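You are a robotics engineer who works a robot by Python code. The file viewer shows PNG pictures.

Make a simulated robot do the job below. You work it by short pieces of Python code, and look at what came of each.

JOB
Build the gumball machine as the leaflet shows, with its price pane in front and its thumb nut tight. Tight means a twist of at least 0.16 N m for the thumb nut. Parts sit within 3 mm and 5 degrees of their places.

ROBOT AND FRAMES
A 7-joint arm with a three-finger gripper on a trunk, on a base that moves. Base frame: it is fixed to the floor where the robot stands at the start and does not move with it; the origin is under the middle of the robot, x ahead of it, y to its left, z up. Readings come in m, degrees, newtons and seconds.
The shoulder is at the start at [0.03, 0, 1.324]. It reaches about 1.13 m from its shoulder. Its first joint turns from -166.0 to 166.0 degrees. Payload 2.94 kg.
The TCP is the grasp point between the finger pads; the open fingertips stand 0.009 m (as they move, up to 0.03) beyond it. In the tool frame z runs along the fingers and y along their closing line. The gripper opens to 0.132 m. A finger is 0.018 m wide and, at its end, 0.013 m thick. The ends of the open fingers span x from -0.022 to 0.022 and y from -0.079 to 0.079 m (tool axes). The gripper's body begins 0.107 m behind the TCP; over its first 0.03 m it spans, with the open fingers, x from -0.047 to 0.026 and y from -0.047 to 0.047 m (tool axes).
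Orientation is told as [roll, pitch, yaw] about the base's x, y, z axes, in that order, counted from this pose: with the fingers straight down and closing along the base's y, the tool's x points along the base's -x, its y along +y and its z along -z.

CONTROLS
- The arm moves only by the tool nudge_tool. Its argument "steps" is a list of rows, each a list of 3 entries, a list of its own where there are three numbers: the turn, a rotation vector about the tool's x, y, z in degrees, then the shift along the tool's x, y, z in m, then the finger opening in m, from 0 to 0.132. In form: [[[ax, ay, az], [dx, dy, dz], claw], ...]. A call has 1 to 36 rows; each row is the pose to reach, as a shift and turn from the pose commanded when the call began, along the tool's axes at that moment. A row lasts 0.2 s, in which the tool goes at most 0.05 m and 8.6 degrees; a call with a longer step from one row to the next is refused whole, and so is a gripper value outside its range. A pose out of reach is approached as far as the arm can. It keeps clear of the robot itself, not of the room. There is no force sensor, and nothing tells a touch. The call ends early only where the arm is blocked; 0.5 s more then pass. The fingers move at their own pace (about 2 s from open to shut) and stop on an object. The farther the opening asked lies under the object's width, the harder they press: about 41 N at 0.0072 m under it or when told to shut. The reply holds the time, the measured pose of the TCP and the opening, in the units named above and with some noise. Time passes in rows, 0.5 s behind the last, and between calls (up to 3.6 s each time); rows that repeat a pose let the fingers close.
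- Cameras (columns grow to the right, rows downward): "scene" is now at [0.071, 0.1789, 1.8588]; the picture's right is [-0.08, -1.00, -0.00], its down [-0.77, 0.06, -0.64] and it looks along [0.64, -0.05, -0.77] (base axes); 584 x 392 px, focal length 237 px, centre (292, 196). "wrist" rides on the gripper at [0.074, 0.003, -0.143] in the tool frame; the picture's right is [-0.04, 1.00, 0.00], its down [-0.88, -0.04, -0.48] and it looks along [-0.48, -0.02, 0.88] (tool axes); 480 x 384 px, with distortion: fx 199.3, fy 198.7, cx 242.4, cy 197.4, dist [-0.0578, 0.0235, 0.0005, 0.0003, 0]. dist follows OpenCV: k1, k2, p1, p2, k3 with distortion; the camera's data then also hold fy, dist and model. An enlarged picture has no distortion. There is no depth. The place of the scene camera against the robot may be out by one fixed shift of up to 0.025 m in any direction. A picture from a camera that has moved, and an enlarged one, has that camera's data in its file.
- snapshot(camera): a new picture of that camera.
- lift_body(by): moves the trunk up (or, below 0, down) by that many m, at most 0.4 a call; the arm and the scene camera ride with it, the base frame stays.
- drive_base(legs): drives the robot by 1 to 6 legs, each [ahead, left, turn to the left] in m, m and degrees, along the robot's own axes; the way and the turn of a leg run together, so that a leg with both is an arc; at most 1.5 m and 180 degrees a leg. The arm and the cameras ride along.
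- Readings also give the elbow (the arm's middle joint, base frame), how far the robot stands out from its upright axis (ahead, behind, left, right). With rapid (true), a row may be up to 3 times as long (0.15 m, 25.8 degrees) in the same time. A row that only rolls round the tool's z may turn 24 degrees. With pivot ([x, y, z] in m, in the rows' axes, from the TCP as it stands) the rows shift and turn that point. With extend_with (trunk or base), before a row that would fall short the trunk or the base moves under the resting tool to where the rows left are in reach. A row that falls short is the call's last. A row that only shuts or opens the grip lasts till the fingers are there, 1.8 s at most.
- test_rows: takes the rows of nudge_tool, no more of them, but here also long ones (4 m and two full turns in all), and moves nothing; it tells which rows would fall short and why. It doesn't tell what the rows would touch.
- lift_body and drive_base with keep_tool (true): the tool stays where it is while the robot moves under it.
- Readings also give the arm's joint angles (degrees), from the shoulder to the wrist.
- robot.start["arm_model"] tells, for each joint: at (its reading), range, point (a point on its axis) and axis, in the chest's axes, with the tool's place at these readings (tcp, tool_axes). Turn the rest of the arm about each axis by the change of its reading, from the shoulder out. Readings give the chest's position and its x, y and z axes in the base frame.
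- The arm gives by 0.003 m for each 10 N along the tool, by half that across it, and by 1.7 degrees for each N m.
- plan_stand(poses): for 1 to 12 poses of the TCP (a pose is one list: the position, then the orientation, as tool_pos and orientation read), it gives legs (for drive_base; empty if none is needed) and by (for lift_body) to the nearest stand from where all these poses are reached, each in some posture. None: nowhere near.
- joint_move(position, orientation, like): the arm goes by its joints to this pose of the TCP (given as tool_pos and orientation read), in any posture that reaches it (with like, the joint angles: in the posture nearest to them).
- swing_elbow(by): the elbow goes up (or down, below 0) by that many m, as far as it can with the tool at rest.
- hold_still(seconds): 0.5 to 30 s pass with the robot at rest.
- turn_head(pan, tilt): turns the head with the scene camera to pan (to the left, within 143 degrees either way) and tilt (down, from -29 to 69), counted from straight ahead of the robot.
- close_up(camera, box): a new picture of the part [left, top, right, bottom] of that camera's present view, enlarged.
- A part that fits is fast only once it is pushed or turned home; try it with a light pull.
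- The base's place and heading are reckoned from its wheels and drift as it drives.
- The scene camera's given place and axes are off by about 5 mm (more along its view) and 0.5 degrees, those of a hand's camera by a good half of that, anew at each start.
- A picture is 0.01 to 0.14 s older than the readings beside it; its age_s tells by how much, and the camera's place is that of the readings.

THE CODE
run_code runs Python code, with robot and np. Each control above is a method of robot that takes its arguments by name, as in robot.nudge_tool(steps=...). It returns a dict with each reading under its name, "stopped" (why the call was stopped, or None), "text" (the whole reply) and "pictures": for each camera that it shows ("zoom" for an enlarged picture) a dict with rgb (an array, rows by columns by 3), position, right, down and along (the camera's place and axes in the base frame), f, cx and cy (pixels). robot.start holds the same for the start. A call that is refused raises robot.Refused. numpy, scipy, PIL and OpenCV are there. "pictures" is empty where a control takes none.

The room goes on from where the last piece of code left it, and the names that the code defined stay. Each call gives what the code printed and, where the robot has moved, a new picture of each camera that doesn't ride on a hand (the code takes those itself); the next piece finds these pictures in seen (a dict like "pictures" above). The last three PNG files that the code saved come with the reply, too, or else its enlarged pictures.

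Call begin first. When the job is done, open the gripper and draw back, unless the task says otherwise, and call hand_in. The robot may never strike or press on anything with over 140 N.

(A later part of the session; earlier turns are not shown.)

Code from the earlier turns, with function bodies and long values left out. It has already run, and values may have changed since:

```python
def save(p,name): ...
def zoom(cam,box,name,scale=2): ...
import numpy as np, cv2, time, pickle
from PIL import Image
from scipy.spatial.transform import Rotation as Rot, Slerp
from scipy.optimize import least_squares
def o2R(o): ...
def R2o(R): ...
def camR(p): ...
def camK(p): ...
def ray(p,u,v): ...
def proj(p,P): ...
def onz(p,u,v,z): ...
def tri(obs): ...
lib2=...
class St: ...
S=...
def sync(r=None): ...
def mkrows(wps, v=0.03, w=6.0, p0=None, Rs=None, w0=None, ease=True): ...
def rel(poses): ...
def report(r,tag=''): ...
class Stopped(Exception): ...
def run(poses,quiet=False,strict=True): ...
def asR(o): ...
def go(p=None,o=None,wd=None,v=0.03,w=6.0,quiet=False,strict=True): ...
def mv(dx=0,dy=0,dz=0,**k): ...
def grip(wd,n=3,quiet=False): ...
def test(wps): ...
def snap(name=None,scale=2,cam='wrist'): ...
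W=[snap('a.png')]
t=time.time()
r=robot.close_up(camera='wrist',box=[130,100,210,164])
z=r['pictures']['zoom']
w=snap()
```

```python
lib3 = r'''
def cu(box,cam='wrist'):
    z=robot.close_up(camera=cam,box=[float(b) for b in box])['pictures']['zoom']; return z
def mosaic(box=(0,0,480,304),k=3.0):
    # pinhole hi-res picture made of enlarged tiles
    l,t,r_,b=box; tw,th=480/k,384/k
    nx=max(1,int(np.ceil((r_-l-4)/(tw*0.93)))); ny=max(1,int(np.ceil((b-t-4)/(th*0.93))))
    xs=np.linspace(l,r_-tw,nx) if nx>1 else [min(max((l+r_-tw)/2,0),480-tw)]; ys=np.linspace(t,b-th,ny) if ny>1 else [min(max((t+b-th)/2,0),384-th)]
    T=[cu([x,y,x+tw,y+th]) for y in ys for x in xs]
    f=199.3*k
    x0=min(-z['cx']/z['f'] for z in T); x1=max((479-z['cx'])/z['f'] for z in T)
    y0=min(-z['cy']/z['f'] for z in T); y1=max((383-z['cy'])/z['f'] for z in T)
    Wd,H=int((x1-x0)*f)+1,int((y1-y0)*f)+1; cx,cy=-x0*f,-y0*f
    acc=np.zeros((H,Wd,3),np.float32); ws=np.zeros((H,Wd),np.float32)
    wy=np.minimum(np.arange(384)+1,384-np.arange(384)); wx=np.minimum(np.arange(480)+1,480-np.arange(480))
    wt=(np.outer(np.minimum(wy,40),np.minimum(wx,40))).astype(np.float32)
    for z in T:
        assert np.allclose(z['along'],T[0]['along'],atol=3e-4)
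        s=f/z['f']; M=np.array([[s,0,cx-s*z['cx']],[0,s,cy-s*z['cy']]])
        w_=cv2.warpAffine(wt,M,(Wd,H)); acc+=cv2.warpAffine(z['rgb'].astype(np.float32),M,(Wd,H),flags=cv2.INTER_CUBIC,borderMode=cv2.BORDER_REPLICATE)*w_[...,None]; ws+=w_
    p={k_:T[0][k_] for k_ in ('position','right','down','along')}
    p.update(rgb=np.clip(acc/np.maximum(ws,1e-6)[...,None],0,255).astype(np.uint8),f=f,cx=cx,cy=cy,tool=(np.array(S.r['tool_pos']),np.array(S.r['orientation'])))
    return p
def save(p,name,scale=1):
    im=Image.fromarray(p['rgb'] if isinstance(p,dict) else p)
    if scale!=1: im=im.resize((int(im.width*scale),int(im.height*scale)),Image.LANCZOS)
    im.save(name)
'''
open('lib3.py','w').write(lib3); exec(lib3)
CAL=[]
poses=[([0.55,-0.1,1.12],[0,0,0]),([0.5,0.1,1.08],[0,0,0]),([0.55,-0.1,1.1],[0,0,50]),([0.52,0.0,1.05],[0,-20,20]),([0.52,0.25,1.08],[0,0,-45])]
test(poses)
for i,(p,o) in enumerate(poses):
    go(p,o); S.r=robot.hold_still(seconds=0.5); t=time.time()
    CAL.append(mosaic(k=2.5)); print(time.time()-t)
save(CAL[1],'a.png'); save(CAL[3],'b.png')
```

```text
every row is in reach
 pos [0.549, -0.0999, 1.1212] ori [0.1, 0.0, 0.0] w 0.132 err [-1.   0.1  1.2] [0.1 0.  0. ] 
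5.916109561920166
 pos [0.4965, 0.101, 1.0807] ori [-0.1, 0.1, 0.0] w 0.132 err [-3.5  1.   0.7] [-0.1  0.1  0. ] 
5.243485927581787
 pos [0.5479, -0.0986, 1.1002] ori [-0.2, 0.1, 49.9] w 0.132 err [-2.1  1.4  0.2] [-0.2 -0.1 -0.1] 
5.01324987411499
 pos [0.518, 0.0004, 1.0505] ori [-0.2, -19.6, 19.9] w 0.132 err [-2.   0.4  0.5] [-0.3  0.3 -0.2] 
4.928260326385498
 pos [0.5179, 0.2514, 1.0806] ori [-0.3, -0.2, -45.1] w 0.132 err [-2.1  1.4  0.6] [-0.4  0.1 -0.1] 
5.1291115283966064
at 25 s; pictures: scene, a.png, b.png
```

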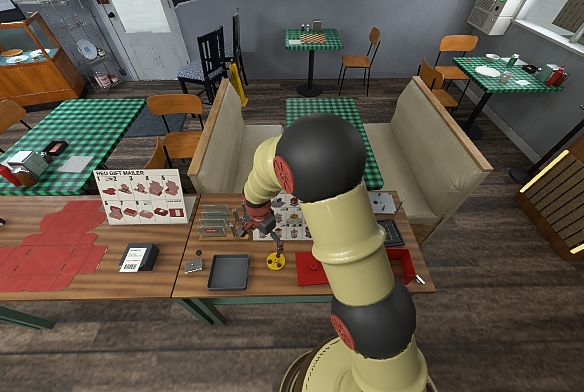

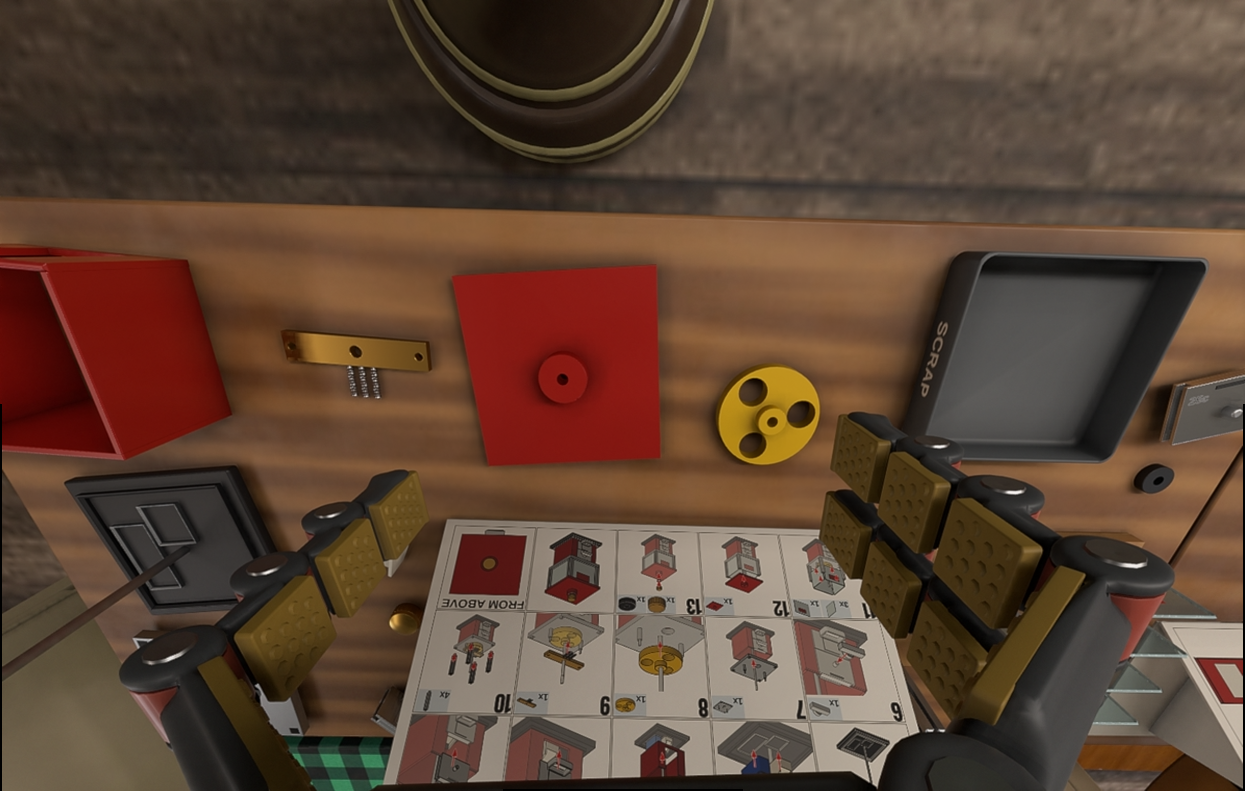

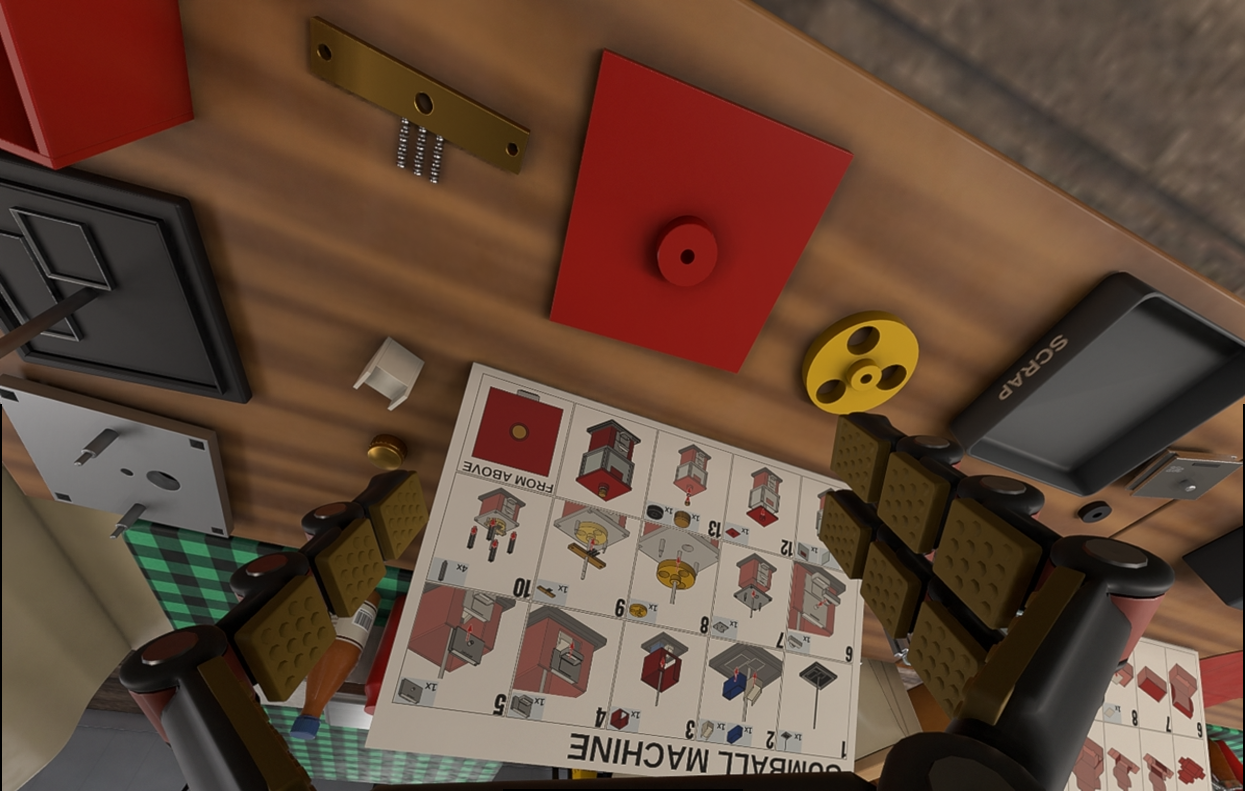

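```python
poses=[([0.52,0.2,1.08],[20,-10,-20]),([0.55,0.1,1.08],[-20,-10,0]),([0.6,0.14,1.06],[0,-25,0])]
test(poses)
for i,(p,o) in enumerate(poses):
    go(p,o); S.r=robot.hold_still(seconds=0.5)
    CAL.append(mosaic(k=2.5))
L=mosaic(box=(120,40,380,300),k=5)
save(L['rgb'][::-1,::-1],'a.png')
```

```text
every row is in reach
 pos [0.5184, 0.2005, 1.0809] ori [19.5, -9.9, -19.8] w 0.132 err [-1.6  0.5  0.9] [-0.4  0.3  0.1] 
 pos [0.5503, 0.0996, 1.082] ori [-19.9, -10.0, 0.1] w 0.132 err [ 0.3 -0.4  2. ] [0.1 0.  0.1] 
 pos [0.5979, 0.1401, 1.0597] ori [0.0, -24.8, -0.1] w 0.132 err [-2.1  0.1 -0.3] [ 0.   0.2 -0.1]
at 33 s; pictures: scene, a.png
```

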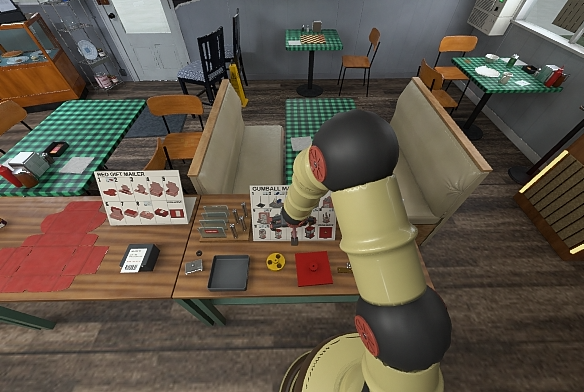

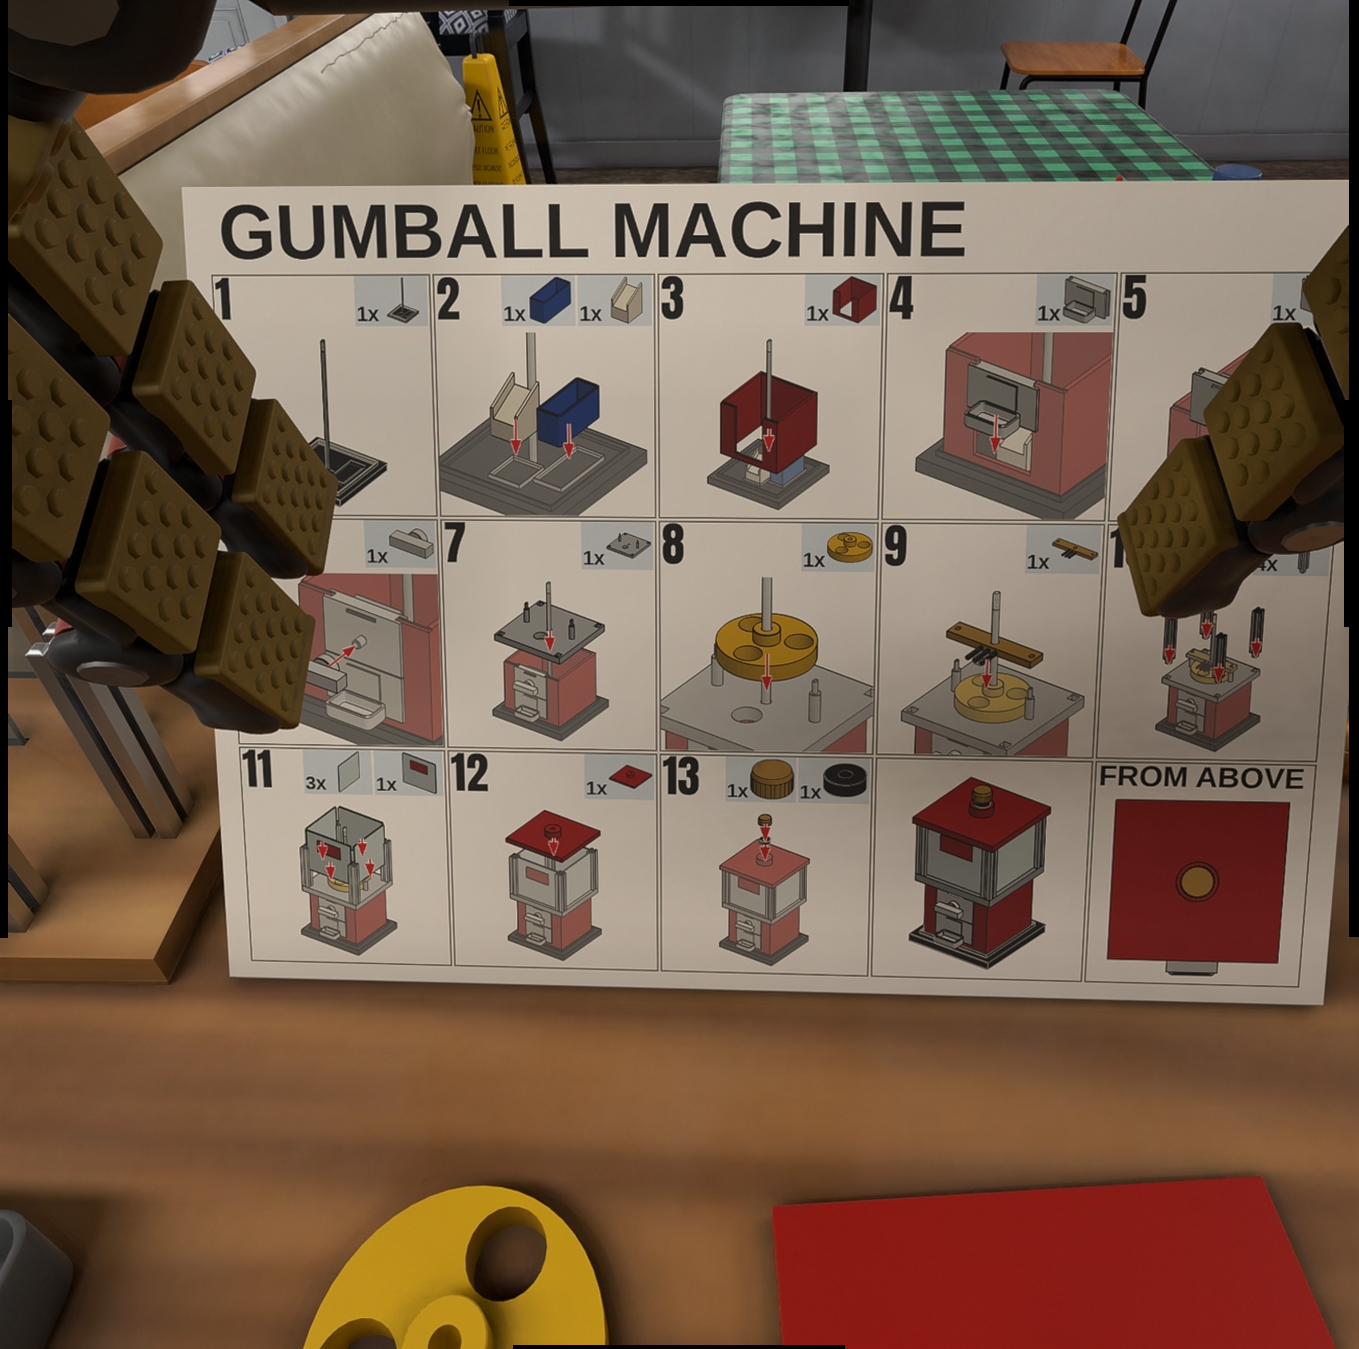

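```python
sift=cv2.SIFT_create(nfeatures=4000,contrastThreshold=0.02)
def feats(p):
    g=cv2.cvtColor(p['rgb'],cv2.COLOR_RGB2GRAY); k,d=sift.detectAndCompute(g,None)
    return np.array([x.pt for x in k]),d
def rays(p,uv):
    d=np.c_[(uv[:,0]-p['cx'])/p['f'],(uv[:,1]-p['cy'])/p['f'],np.ones(len(uv))]; return d
F=[feats(p) for p in CAL]
bf=cv2.BFMatcher()
PAIRS=[]
for i in range(len(CAL)):
  for j in range(i+1,len(CAL)):
    m=bf.knnMatch(F[i][1],F[j][1],k=2); m=[a for a,b in m if a.distance<0.75*b.distance]
    a=F[i][0][[x.queryIdx for x in m]]; b=F[j][0][[x.trainIdx for x in m]]
    keep=[]
    for n,(u,v) in enumerate(zip(a,b)):
        if np.linalg.norm(u-v)<6: continue
        X,e=tri([(CAL[i],*u),(CAL[j],*v)])
        if e.max()<0.005 and 0.75<X[2]<1.05 and 0.35<X[0]<1.05: keep.append(n)
    PAIRS.append((i,j,a[keep],b[keep])); print(i,j,len(keep),end=' | ')
def epi(x,per=False):
    dR=Rot.from_rotvec(x[:3]).as_matrix(); out=[]
    P=[];Rr=[]
    for n,p in enumerate(CAL):
        R=camR(p); c=np.array(p['position'])+R@x[3:6]; R=R@dR
        if per: c=c+x[9+6*n:12+6*n]; R=Rot.from_rotvec(x[12+6*n:15+6*n]).as_matrix()@R
        P.append(c);Rr.append(R)
    for i,j,a,b in PAIRS:
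        if len(a)==0: continue
        def rr(n,uv):
            d=rays(CAL[n],uv-x[7:9]*100); d[:,:2]/=(1+x[6]); d=d@Rr[n].T; return d/np.linalg.norm(d,axis=1)[:,None]
        da,db=rr(i,a),rr(j,b); t=P[j]-P[i]; t/=np.linalg.norm(t)
        na=np.cross(t,da); nb=np.cross(t,db)
        out.append(np.sum(na*db,1)/np.sqrt(np.sum(na**2,1)+np.sum(nb**2,1))*500)
    out=np.concatenate(out)
    pri=[x[6:9]*wpri]
    if per: pri.append((x[9:].reshape(-1,6)*np.array([1/0.001]*3+[1/0.002]*3)).ravel()*0.5)
    return np.concatenate([out]+pri)
print()
for wpri in (1e5,1):
    e0=epi(np.zeros(9)); s=least_squares(epi,np.zeros(9),loss='soft_l1',f_scale=0.3,x_scale=1e-3)
    print(np.median(abs(e0)),np.median(abs(s.fun)),np.degrees(s.x[:3]),s.x[3:6]*1000,s.x[6:9]*100)
wpri=1e5
s2=least_squares(epi,np.r_[s.x[:6],np.zeros(3+6*len(CAL))],args=(True,),loss='soft_l1',f_scale=0.3,x_scale=1e-3)
print(np.median(abs(s2.fun)),np.degrees(s2.x[:3]),s2.x[3:6]*1000); print(s2.x[9:].reshape(-1,6)*np.array([1000]*3+[57.3]*3))
for p in CAL:
    R=o2R(p['tool'][1]); print(R.T@(p['position']-p['tool'][0]),Rot.from_matrix(R.T@camR(p)).as_rotvec())
```

```text
0 1 118 | 0 2 303 | 0 3 259 | 0 4 28 | 0 5 92 | 0 6 178 | 0 7 129 | 1 2 169 | 1 3 403 | 1 4 270 | 1 5 414 | 1 6 334 | 1 7 330 | 2 3 284 | 2 4 51 | 2 5 93 | 2 6 166 | 2 7 125 | 3 4 174 | 3 5 428 | 3 6 377 | 3 7 457 | 4 5 292 | 4 6 242 | 4 7 274 | 5 6 330 | 5 7 529 | 6 7 368 | 
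1.3192992068712563 0.5868828562231057 [ 0.2375 -0.0553 -0.2596] [ 3.6156 -1.9635  4.2845] [-0.  0.  0.]
1.3192992068712563 0.5894352882326073 [ 0.3114 -0.0353 -0.265 ] [ 4.0458 -1.8377  7.0468] [-0.7085  0.7078 -0.3482]
0.11165517722449723 [0.2321 0.4683 0.0043] [-0.0316  1.711   4.7911]
[[-0.0511  0.0939 -1.1205 -0.0097  0.0552  0.0224]
 [-0.434  -0.5505 -0.1931  0.0416 -0.0168  0.035 ]
 [ 1.5445  0.2301  0.0176  0.0296 -0.0264 -0.0064]
 [-0.9124 -0.543   0.4816 -0.0317  0.0408 -0.0018]
 [ 0.0138  0.0785 -0.0796  0.0192 -0.0648  0.0063]
 [ 0.7034  0.0442  0.786  -0.0347 -0.0307 -0.0501]
 [-0.1185 -0.1332 -0.1548 -0.125  -0.0109 -0.0687]
 [-0.0094  0.9592  0.0719  0.0369  0.0354  0.0217]]
[ 0.073   0.0016 -0.144 ] [-0.3811 -0.3964  1.578 ]
[ 0.0722  0.0033 -0.1442] [-0.3811 -0.3999  1.5773]
[ 0.0761  0.0024 -0.1422] [-0.3832 -0.3976  1.5757]
[ 0.0739  0.0034 -0.1426] [-0.3839 -0.4008  1.5787]
[ 0.0729  0.0018 -0.1431] [-0.3813 -0.3975  1.5776]
[ 0.0738  0.0022 -0.143 ] [-0.3834 -0.3983  1.5768]
[ 0.0743  0.0043 -0.1425] [-0.3853 -0.3982  1.5785]
[ 0.074   0.0027 -0.1433] [-0.3802 -0.403   1.5767]
at 33 s; pictures: none, as the robot has not moved
```

```python
CMD=[([0.55,-0.1,1.12],[0,0,0]),([0.5,0.1,1.08],[0,0,0]),([0.55,-0.1,1.1],[0,0,50]),([0.52,0.0,1.05],[0,-20,20]),([0.52,0.25,1.08],[0,0,-45])]+poses
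x=s2.x; dR=Rot.from_rotvec(x[:3]).as_matrix()
TP=[];TR=[]
for n,p in enumerate(CAL):
    R=camR(p); TP.append(np.array(p['position'])+R@x[3:6]+x[9+6*n:12+6*n]); TR.append(Rot.from_rotvec(x[12+6*n:15+6*n]).as_matrix()@R@dR)
def fitsrc(src,name):
    def f(y):
        G=Rot.from_rotvec(y[:3]).as_matrix(); M=Rot.from_rotvec(y[6:9]).as_matrix(); o=[]
        for (p,R),tp,tr in zip(src,TP,TR):
            o.append(np.r_[(p+R@y[9:12]-(G@(tp-TP[0])*(1+y[12])+TP[0]+y[3:6]))*1000,Rot.from_matrix((R@M)@(G@tr).T).as_rotvec()*500])
        return np.concatenate(o)
    M0=Rot.from_matrix(src[0][1].T@TR[0]).as_rotvec()
    s=least_squares(f,np.r_[np.zeros(6),M0,np.zeros(4)],x_scale=1e-3)
    print(name,s.x); e=s.fun.reshape(-1,6); e[:,3:]*=57.3/500; print(np.round(e,2)); print('rms',np.sqrt((e**2).mean(0)))
fitsrc([(np.array(p),o2R(o)) for p,o in CMD],'cmd')
fitsrc([(p['tool'][0],o2R(p['tool'][1])) for p in CAL],'read')
fitsrc([(np.array(p['position']),camR(p)) for p in CAL],'cam')
```

```text
cmd [ 0.001  -0.0012 -0.0019  0.0035  0.0021 -0.0019 -0.3833 -0.3909  1.5779  0.0671  0.0039 -0.1389 -0.0096]
[[-0.45  0.09  0.26 -0.21 -0.09 -0.04]
 [ 0.61 -0.15 -1.09 -0.13  0.01 -0.04]
 [-0.25  0.19  1.64  0.06  0.16 -0.03]
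 [ 0.16 -0.38 -0.52  0.09 -0.29  0.06]
 [ 0.34 -0.31  0.22  0.08  0.18  0.07]
 [-0.33  0.13 -0.9   0.32 -0.01 -0.13]
 [-0.86  0.24 -0.15 -0.16  0.16 -0.09]
 [ 0.78  0.18  0.53  0.06 -0.06  0.24]]
rms [0.5272 0.2275 0.8212 0.1625 0.1509 0.1096]
read [-0.0013  0.0002  0.0005  0.0008  0.002   0.0023 -0.3848 -0.39    1.5752  0.0685  0.0033 -0.1419 -0.0054]
[[-0.08 -0.18  0.05 -0.03 -0.2  -0.01]
 [-0.72 -0.07 -1.02  0.05  0.   -0.01]
 [-0.67  1.12  0.53 -0.03 -0.07 -0.1 ]
 [ 0.24 -0.61 -0.33 -0.04  0.03  0.07]
 [ 0.98  0.95  0.23 -0.06  0.05 -0.  ]
 [-0.58 -0.32 -0.28  0.01  0.08  0.  ]
 [ 0.8  -0.22  0.96 -0.02  0.11  0.05]
 [ 0.03 -0.65 -0.13  0.16  0.03  0.07]]
rms [0.6103 0.6258 0.5598 0.066  0.0917 0.0538]
cam [-0.0001 -0.0001 -0.     -0.0002 -0.0002  0.0004  0.0039  0.0079  0.     -0.0003  0.0018  0.0044 -0.    ]
[[ 0.2  -0.11  1.09  0.   -0.05 -0.02]
 [ 0.57  0.54  0.2  -0.05  0.02 -0.04]
 [-1.17 -0.21 -0.05 -0.03  0.02  0.01]
 [ 1.02  0.49 -0.54  0.03 -0.04 -0.  ]
 [-0.04  0.05  0.11 -0.02  0.08 -0.01]
 [-0.73 -0.09 -0.89  0.03  0.04  0.05]
 [ 0.17  0.27  0.21  0.12  0.01  0.07]
 [-0.01 -0.95 -0.13 -0.04 -0.03 -0.03]]
rms [0.6482 0.4448 0.5474 0.0516 0.0421 0.0342]
at 33 s; pictures: none, as the robot has not moved
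```

```python
go([0.55,0.05,1.15],[0,0,0])
test([([0.55,0.15,1.25],[60,0,0])])
go([0.55,0.15,1.25],[60,0,0])
r=robot.hold_still(seconds=0.5)
sc=robot.snapshot(camera='scene')['pictures']['scene']
uv=proj(sc,S.p-S.R[:,2]*0.1); print(uv)
z=cu([uv[0]-70,uv[1]-47,uv[0]+70,uv[1]+47],'scene'); save(z,'a.png',2); G1=z; G1['tool']=(S.p.copy(),S.R.copy())
```

```text
pos [0.5476, 0.0478, 1.1505] ori [0.2, -0.3, 0.3] w 0.132 err [-2.4 -2.2  0.5] [ 0.2 -0.3  0.3] 
every row is in reach
 pos [0.547, 0.1511, 1.2509] ori [59.8, 0.1, 0.2] w 0.132 err [-3.   1.1  0.9] [-0.2  0.1  0.2] 
[318.1283 192.4361]
at 39 s; pictures: scene, a.png
```

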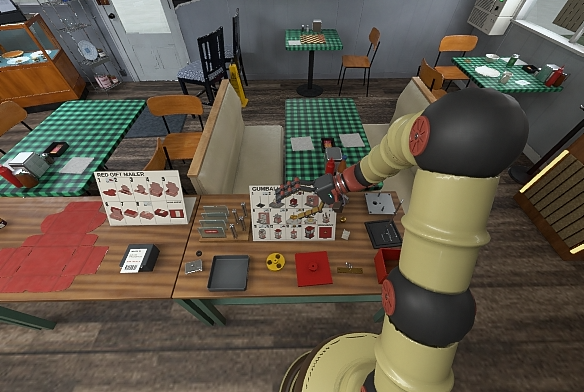

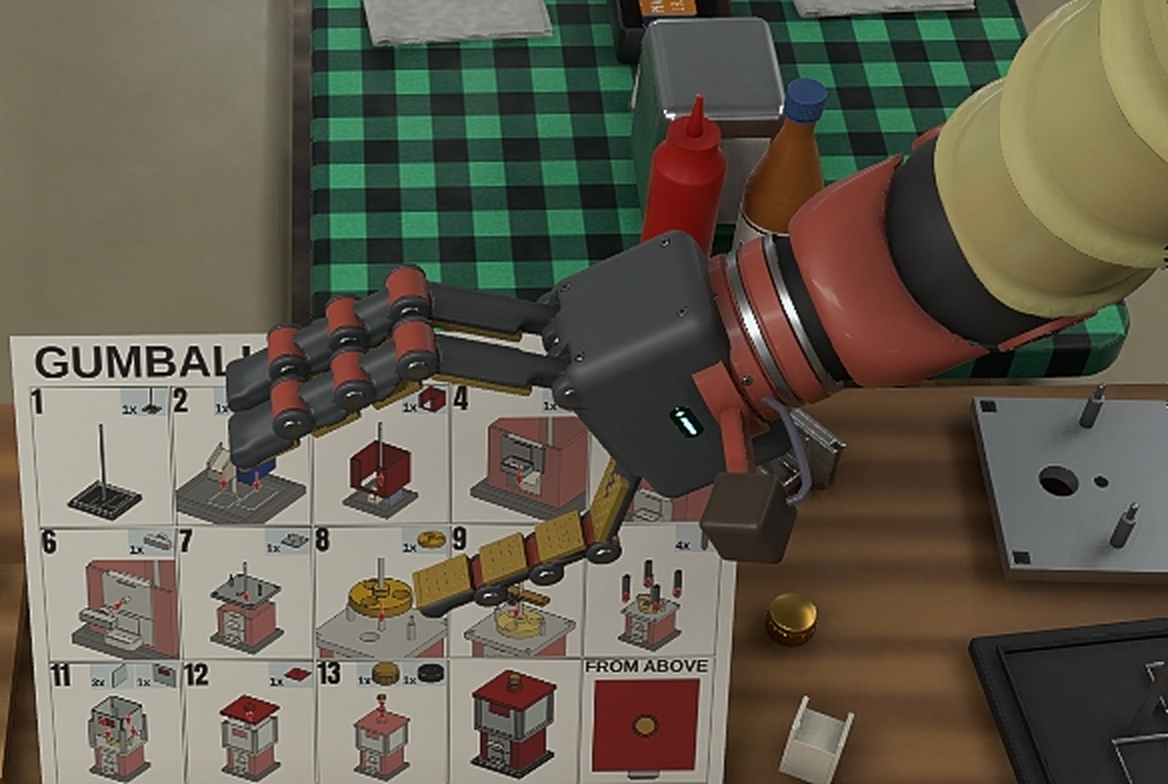

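```python
P=np.array([0.5,0.2,1.3]); C=np.array(sc['position'])
zt=np.array([-0.1,1,-0.1]); zt/=np.linalg.norm(zt)
d=P-zt*0.07-C; d/=np.linalg.norm(d); zt=zt-d*(zt@d); zt/=np.linalg.norm(zt)
Rx=np.array([-d,np.cross(zt,-d),zt]).T
Ry=np.array([np.cross(-d,zt),-d,zt]).T
print(R2o(Rx),R2o(Ry))
test([(P,Ry),(P,Rx)])
def ortho(p,O,a,b,ra,rb,s,grid=0.01,lab=2):
    # picture of the plane O + u a + v b ; u to the right, v downward ; s px per m
    us=np.arange(ra[0],ra[1],1/s); vs=np.arange(rb[0],rb[1],1/s)
    U,V=np.meshgrid(us,vs); X=np.array(O)+U[...,None]*np.array(a)+V[...,None]*np.array(b)
    Q=(X-np.array(p['position']))@camR(p)
    mx=(Q[...,0]/Q[...,2]*p['f']+p['cx']).astype(np.float32); my=(Q[...,1]/Q[...,2]*p['f']+p['cy']).astype(np.float32)
    im=cv2.remap(p['rgb'],mx,my,cv2.INTER_CUBIC)
    if grid:
        ov=im.copy()
        for k in range(int(np.ceil(ra[0]/grid)),int(np.floor(ra[1]/grid))+1):
            x=int(round((k*grid-ra[0])*s)); cv2.line(ov,(x,0),(x,im.shape[0]),(0,255,255),1)
        for k in range(int(np.ceil(rb[0]/grid)),int(np.floor(rb[1]/grid))+1):
            y=int(round((k*grid-rb[0])*s)); cv2.line(ov,(0,y),(im.shape[1],y),(0,255,255),1)
        im=cv2.addWeighted(im,0.75,ov,0.25,0)
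        for k in range(int(np.ceil(ra[0]/grid)),int(np.floor(ra[1]/grid))+1):
            if k%lab==0: cv2.putText(im,'%g'%round(k*grid*1000,1),(int((k*grid-ra[0])*s)+2,12),0,0.42,(255,255,0),1,cv2.LINE_AA)
        for k in range(int(np.ceil(rb[0]/grid)),int(np.floor(rb[1]/grid))+1):
            if k%lab==0: cv2.putText(im,'%g'%round(k*grid*1000,1),(2,int((k*grid-rb[0])*s)-2),0,0.42,(255,255,0),1,cv2.LINE_AA)
    return im
def sczoom(P,hw):
    sc=robot.snapshot(camera='scene')['pictures']['scene']
    uv=proj(sc,P); h=hw*237/((np.array(P)-sc['position'])@sc['along'])
    return cu([uv[0]-h,uv[1]-h*392/584,uv[0]+h,uv[1]+h*392/584],'scene')
go(P,Ry)
z=sczoom(S.p-S.R[:,2]*0.12,0.2)
save(ortho(z,S.p,-S.R[:,2],S.R[:,0],(-0.05,0.32),(-0.11,0.12),3000),'a.png')
go(P,Rx)
z=sczoom(S.p-S.R[:,2]*0.12,0.2)
save(ortho(z,S.p,-S.R[:,2],-S.R[:,1],(-0.05,0.32),(-0.11,0.11),3000),'b.png')
```

```text
[76.4999 51.9924 -6.9694] [ 79.6607 -36.7806   9.9765]
every row is in reach
 pos [0.4982, 0.2001, 1.2994] ori [79.5, -36.3, 10.1] w 0.132 err [-1.8  0.1 -0.6] [-0.2  0.5  0. ] 
 pos [0.4974, 0.2019, 1.2999] ori [75.9, 52.2, -7.3] w 0.132 err [-2.6  1.9 -0.1] [-0.3  0.3  0.1]
at 45 s; pictures: scene, a.png, b.png
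```

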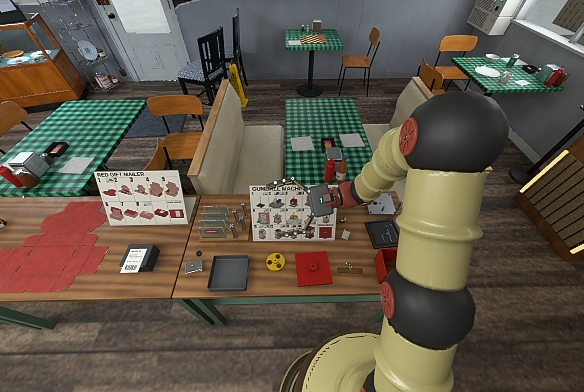

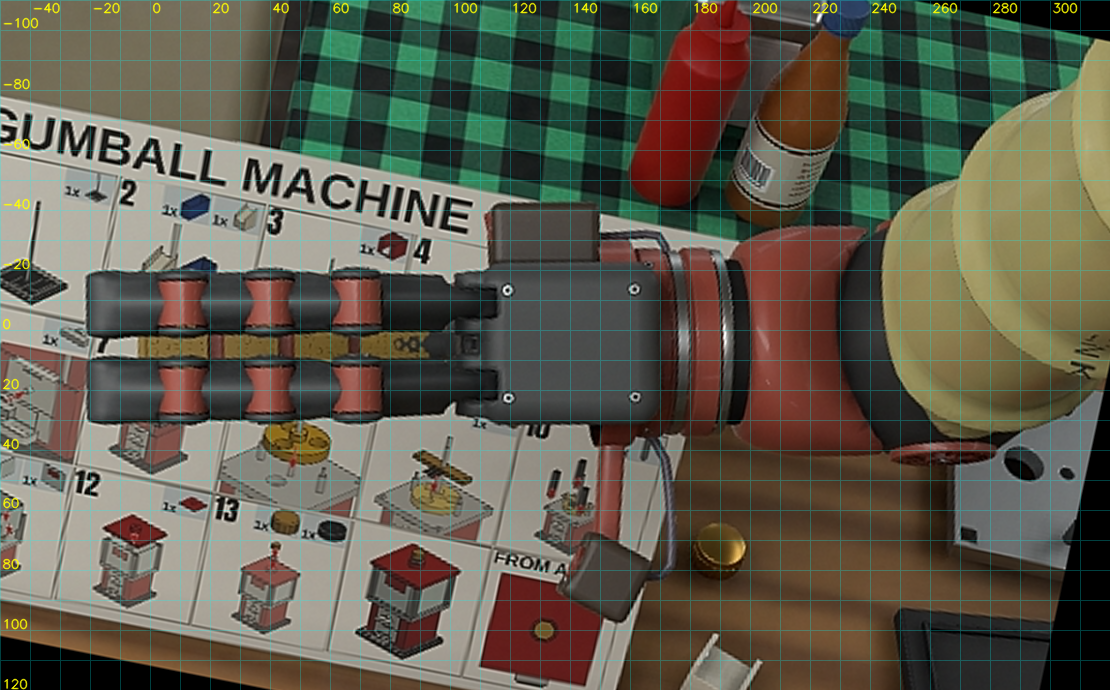

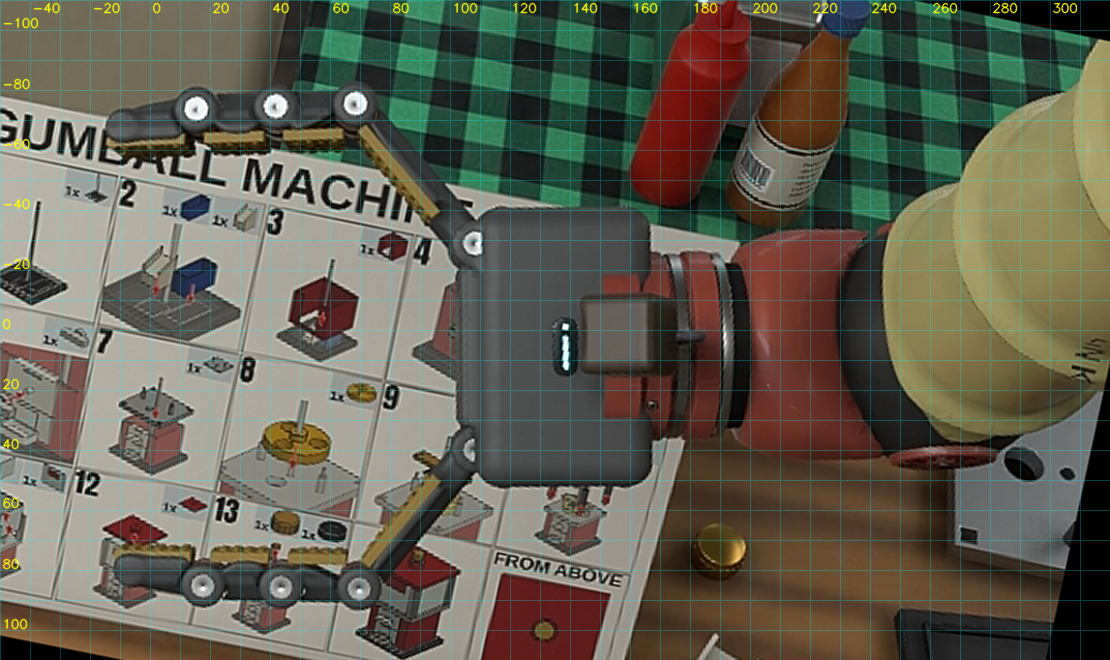

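```python
ims=[];wi=[];FW={}
for wd in (0.10,0.07,0.04,0.02,0.008,0.0):
    grip(wd,4)
    z=sczoom(S.p-S.R[:,2]*0.04,0.14)
    ims.append(ortho(z,S.p-S.R[:,1]*0.0055+S.R[:,2]*0.004,-S.R[:,2],-S.R[:,1],(-0.04,0.115),(-0.075,0.075),2800))
    FW[wd]=mosaic(box=(140,130,380,322),k=4)
save(np.vstack([np.hstack(ims[:3]),np.hstack(ims[3:])]),'a.png')
save(FW[0.0],'b.png')
```

```text
pos [0.4977, 0.202, 1.2994] ori [75.8, 52.2, -7.4] w 0.0999 err [-2.3  2.  -0.6] [-0.4  0.3  0.1] 
 pos [0.4992, 0.2013, 1.2991] ori [75.9, 52.2, -7.6] w 0.07 err [-0.8  1.3 -0.9] [-0.3  0.3 -0.2] 
 pos [0.4992, 0.2011, 1.2987] ori [76.2, 52.1, -7.2] w 0.04 err [-0.8  1.1 -1.3] [-0.2  0.1  0. ] 
 pos [0.4977, 0.2021, 1.2996] ori [76.1, 52.1, -7.5] w 0.0202 err [-2.3  2.1 -0.4] [-0.2  0.1 -0.2] 
 pos [0.4981, 0.2022, 1.3] ori [76.0, 52.2, -7.4] w 0.0078 err [-1.9  2.2  0. ] [-0.3  0.2 -0. ] 
 pos [0.4992, 0.2007, 1.2999] ori [75.9, 52.2, -7.5] w 0.0001 err [-0.8  0.7 -0.1] [-0.3  0.3 -0.1]
at 55 s; pictures: scene, a.png, b.png
```

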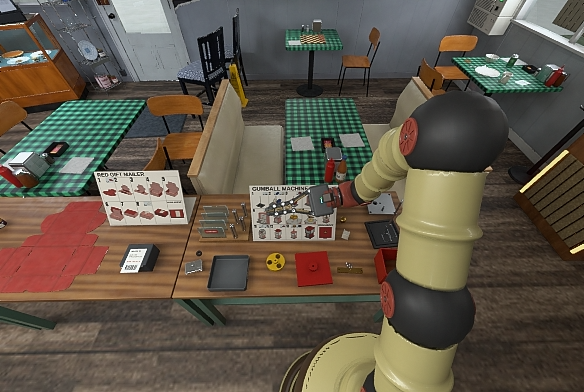

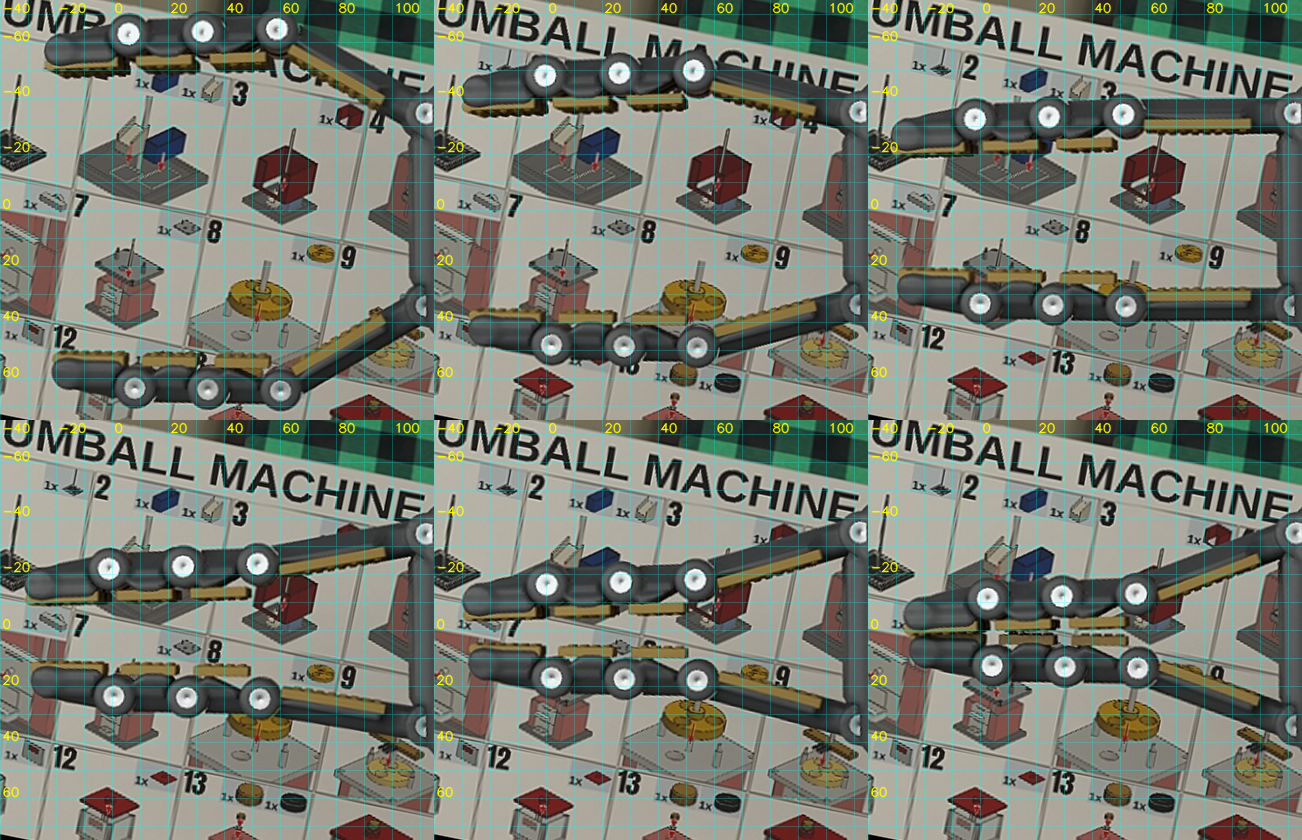

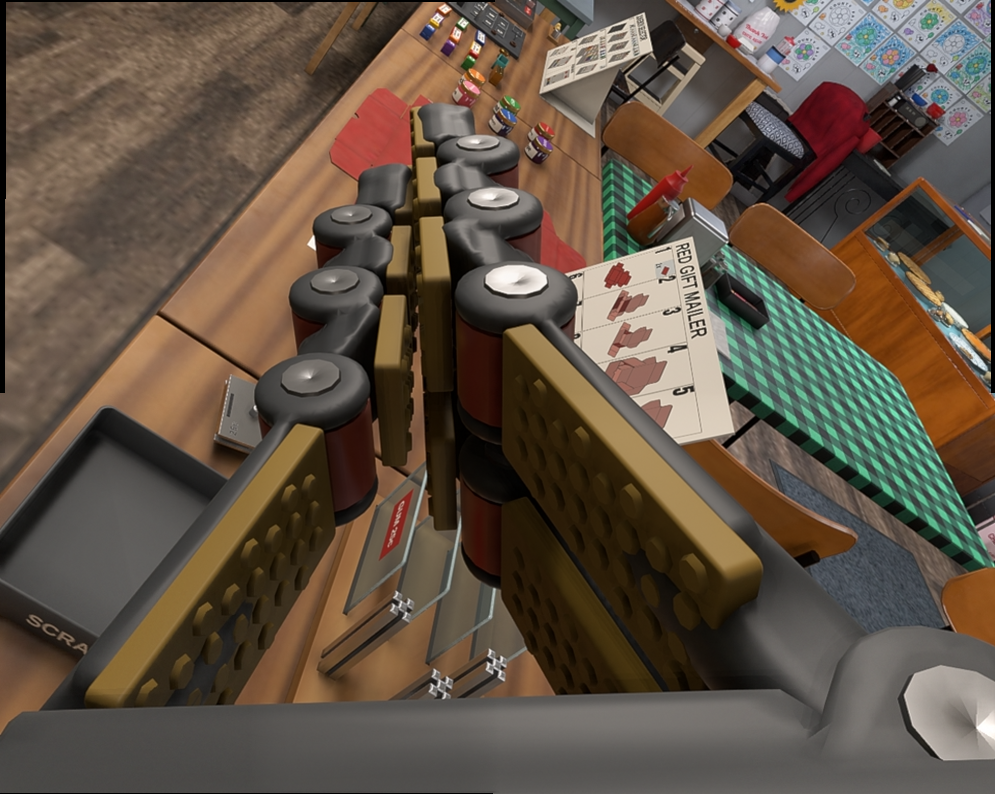

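```python
def tip(w): return np.sqrt(0.059**2-(w/2-0.021)**2)-0.029
grip(0.132,4)
go([0.5,0.1,1.15],[0,0,0])
# BA poses -> leaflet plane
CB=[dict(p,position=tp,right=tr[:,0],down=tr[:,1],along=tr[:,2]) for p,tp,tr in zip(CAL,TP,TR)]
pts=[]
for i,j,a,b in PAIRS:
    if np.linalg.norm(TP[i]-TP[j])<0.12: continue
    for u,v in zip(a,b):
        X,e=tri([(CB[i],*u),(CB[j],*v)])
        if e.max()<0.0003 and X[0]>0.67 and -0.05<X[1]<0.3 and X[2]>0.79: pts.append(X)
pts=np.array(pts); k=np.ones(len(pts),bool)
for th in (0.02,0.005,0.002,0.001):
    c=pts[k].mean(0); n=np.linalg.svd(pts[k]-c,full_matrices=False)[2][2]; k=abs((pts-c)@n)<th
n=n*np.sign(n[2]); print(c,n,k.sum(),len(k),np.std((pts[k]-c)@n))
la=np.cross([0,0,1],n); la/=np.linalg.norm(la); lb=np.cross(la,n); print(la,lb)
LF=(c,la,lb,n)
save(ortho(CB[7],c,la,lb,(-0.25,0.25),(-0.2,0.16),2000,grid=0.02),'a.png')
```

```text
pos [0.4985, 0.2014, 1.3002] ori [76.1, 52.2, -7.4] w 0.1318 err [-1.5  1.4  0.2] [-0.2  0.2 -0.1] 
 pos [0.498, 0.1018, 1.1493] ori [-0.2, 0.0, 0.0] w 0.1318 err [-2.   1.8 -0.7] [-0.2  0.   0. ] 
[0.7454 0.0866 0.9119] [-0.8633  0.0637  0.5006] 2967 3381 0.0003956121579099167
[-0.0735 -0.9973  0.    ] [-0.4992  0.0368 -0.8657]
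at 62 s; pictures: scene, a.png
```

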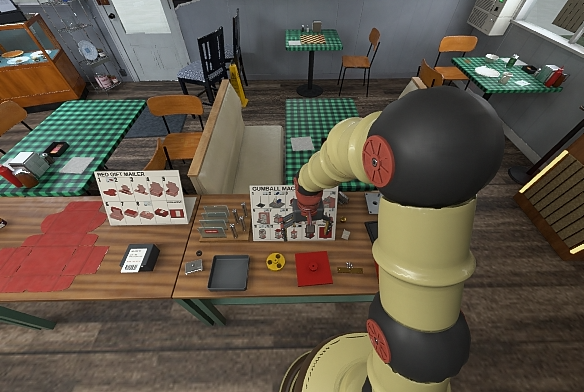

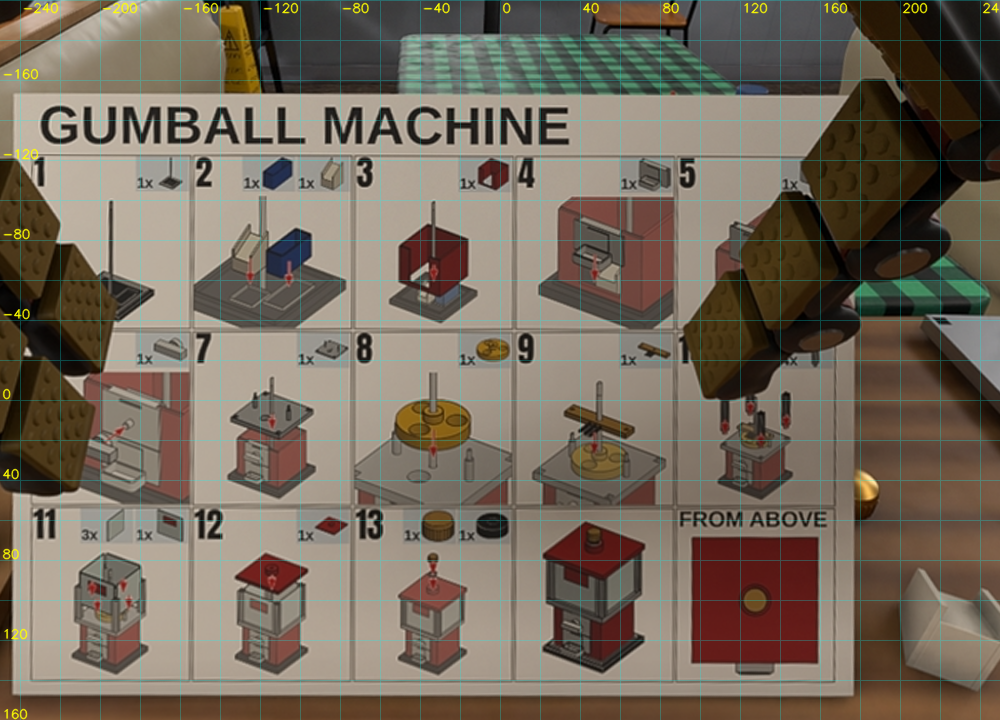

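```python
Mc=Rot.from_rotvec([-0.3825,-0.3985,1.5774]).as_matrix(); tc=np.array([0.074,0.003,-0.143])
LC=c-0.035*la
rng=np.random.default_rng(1)
cand=[]
for o in [[0,-30,0],[0,-50,0],[30,-35,0],[-30,-35,0],[-35,-10,-30],[0,-20,60],[30,-10,70],[0,10,0],[35,0,20],[0,-45,40],[0,-20,-60],[-30,-10,-70],[0,-45,-35],[0,0,0]]:
    R=o2R(o); Rc=R@Mc; dcam=np.array([0,-0.12,1]); dcam/=np.linalg.norm(dcam)
    cp=LC-Rc@dcam*0.38; p=cp-R@tc
    cand.append((p,o)); print(o,p,'plane dist %.3f'%((p-c)@n),'view angle %.0f'%np.degrees(np.arccos(-(Rc@dcam)@n)))
test(cand[:7]); 
```

```text
[0, -30, 0] [0.5861 0.1244 1.0615] plane dist 0.215 view angle 9
[0, -50, 0] [0.5447 0.1244 0.9971] plane dist 0.218 view angle 12
[30, -35, 0] [0.589  0.0187 1.0248] plane dist 0.187 view angle 31
[-30, -35, 0] [0.5907 0.2292 1.0225] plane dist 0.198 view angle 25
[-35, -10, -30] [0.728  0.2751 1.0687] plane dist 0.106 view angle 59
[0, -20, 60] [0.6788 0.0074 1.0873] plane dist 0.140 view angle 50
[30, -10, 70] [ 0.8116 -0.0041  1.0814] plane dist 0.022 view angle 84
[0, 10, 0] [0.7201 0.1244 1.1305] plane dist 0.134 view angle 48
[35, 0, 20] [ 0.727  -0.0121  1.0859] plane dist 0.097 view angle 61
[0, -45, 40] [ 0.5967 -0.0017  1.0145] plane dist 0.174 view angle 39
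[0, -20, -60] [0.6837 0.2385 1.0873] plane dist 0.151 view angle 47
[-30, -10, -70] [0.8164 0.2484 1.0786] plane dist 0.033 view angle 81
[0, -45, -35] [0.5898 0.2357 1.0145] plane dist 0.195 view angle 29
[0, 0, 0] [0.6826 0.1244 1.1223] plane dist 0.162 view angle 38
would fall short: row 3, 4, 7 (row 3: joint 3, 7 at its end (1 is at the shoulder); short by 0.107 m and 31.0 degrees; no clear posture reaches the last pose from here; it does with the base 0.1 m ahead and 0.0 to the left; it does with the tool turned by [-10.0, -28.0, -5.0] degrees about the base axes; with extend_with the robot looks for a place from which the rows are in reach)
at 62 s; pictures: scene
```

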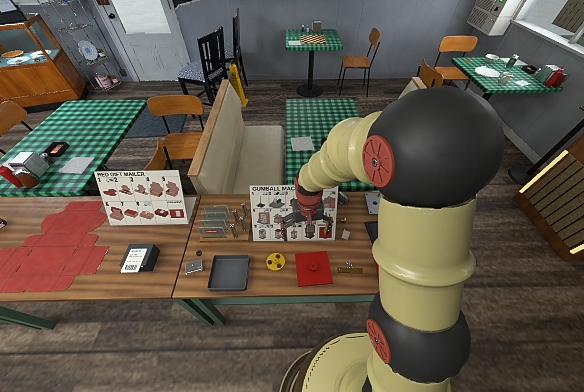

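```python
def ok(wps,verbose=False):
    rows=rel([(np.array(p,float),asR(o),S.w) for p,o in wps]); r=robot.test_rows(steps=rows)
    good='every row is in reach' in r['text']
    if verbose or not good: print(r['text'][:400])
    return good
CAL2=[]
for o in [[0,-30,0],[30,-30,0],[30,-10,10],[0,-20,55],[15,-25,30],[0,5,0],[-25,-10,-20],[-30,-30,0],[0,-20,-55],[-15,-30,-30],[0,-5,0],[20,-20,-30],[-20,-20,30],[0,-15,0]]:
    R=o2R(o); Rc=R@Mc; cp=LC-Rc@dcam*0.38; p=cp-R@tc
    if (p-c)@n<0.125 or not ok([(p,o)]): print('skip',o); continue
    go(p,o); S.r=robot.hold_still(seconds=0.5)
    z=mosaic(box=(130,70,350,290),k=2.2); z['cmd']=(S.p.copy(),S.R.copy()); CAL2.append(z)
print(len(CAL2),CAL2[0]['rgb'].shape)
save(np.hstack([q['rgb'][:470,:470] for q in CAL2[:3]]),'a.png')
```

```text
pos [0.5841, 0.1254, 1.0593] ori [0.2, -30.0, 0.0] w 0.1318 err [-2.   1.  -2.2] [ 0.2 -0.   0.1] 
 pos [0.5979, 0.0192, 1.0395] ori [29.8, -30.0, 0.1] w 0.1318 err [-1.6  0.5  1.3] [-0.2 -0.  -0. ] 
 pos [0.6683, 0.0049, 1.0818] ori [30.0, -9.9, 10.1] w 0.1318 err [-2.7  1.3  0.4] [-0.   0.1  0.1] 
 pos [0.6665, 0.0146, 1.0865] ori [0.0, -20.0, 54.7] w 0.1318 err [-2.6  0.7 -0.8] [-0.  -0.  -0.3] 
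 pos [0.6452, 0.0039, 1.0694] ori [14.7, -24.8, 30.2] w 0.1318 err [-2.6 -0.1  0.3] [-0.3  0.   0.1] 
would fall short: row 1 (row 1: joint 5 at its end (1 is at the shoulder); short by 0.067 m and 21.0 degrees; another posture of the arm reaches the last pose; with extend_with the robot looks for a place from which the rows are in reach)
skip [0, 5, 0]
would fall short: row 1 (row 1: joint 5 at its end (1 is at the shoulder); short by 0.153 m and 48.0 degrees; another posture of the arm reaches the last pose; with extend_with the robot looks for a place from which the rows are in reach)
skip [-25, -10, -20]
 pos [0.5997, 0.229, 1.0341] ori [-30.1, -30.1, 0.2] w 0.1318 err [-1.2 -0.2 -1.7] [-0.1 -0.1  0.1] 
 pos [0.6718, 0.234, 1.0879] ori [-0.1, -20.0, -54.9] w 0.1318 err [-1.9  1.5  0.6] [-0.1  0.1  0.1] 
 pos [0.6395, 0.2504, 1.0539] ori [-15.3, -29.9, -29.9] w 0.1318 err [-0.3  0.4 -0.7] [-0.2  0.2 -0. ] 
 pos [0.6619, 0.1247, 1.1155] ori [0.0, -5.0, 0.1] w 0.1318 err [-2.6  0.3 -0.3] [-0.   0.   0.1] 
 pos [0.5996, 0.1273, 1.0762] ori [19.8, -20.0, -29.9] w 0.1318 err [-1.6  1.1 -0.1] [-0.2  0.1  0. ] 
 pos [0.5971, 0.1226, 1.0755] ori [-19.9, -19.8, 29.6] w 0.1318 err [-2.   0.8  1. ] [-0.   0.2 -0.4] 
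 pos [0.6271, 0.127, 1.0992] ori [-1.4, -15.7, 0.1] w 0.1318 err [-3.2  2.6  1. ] [-1.3 -0.7 -0.3] 
12 (499, 499, 3)
at 101 s; pictures: scene, a.png
```

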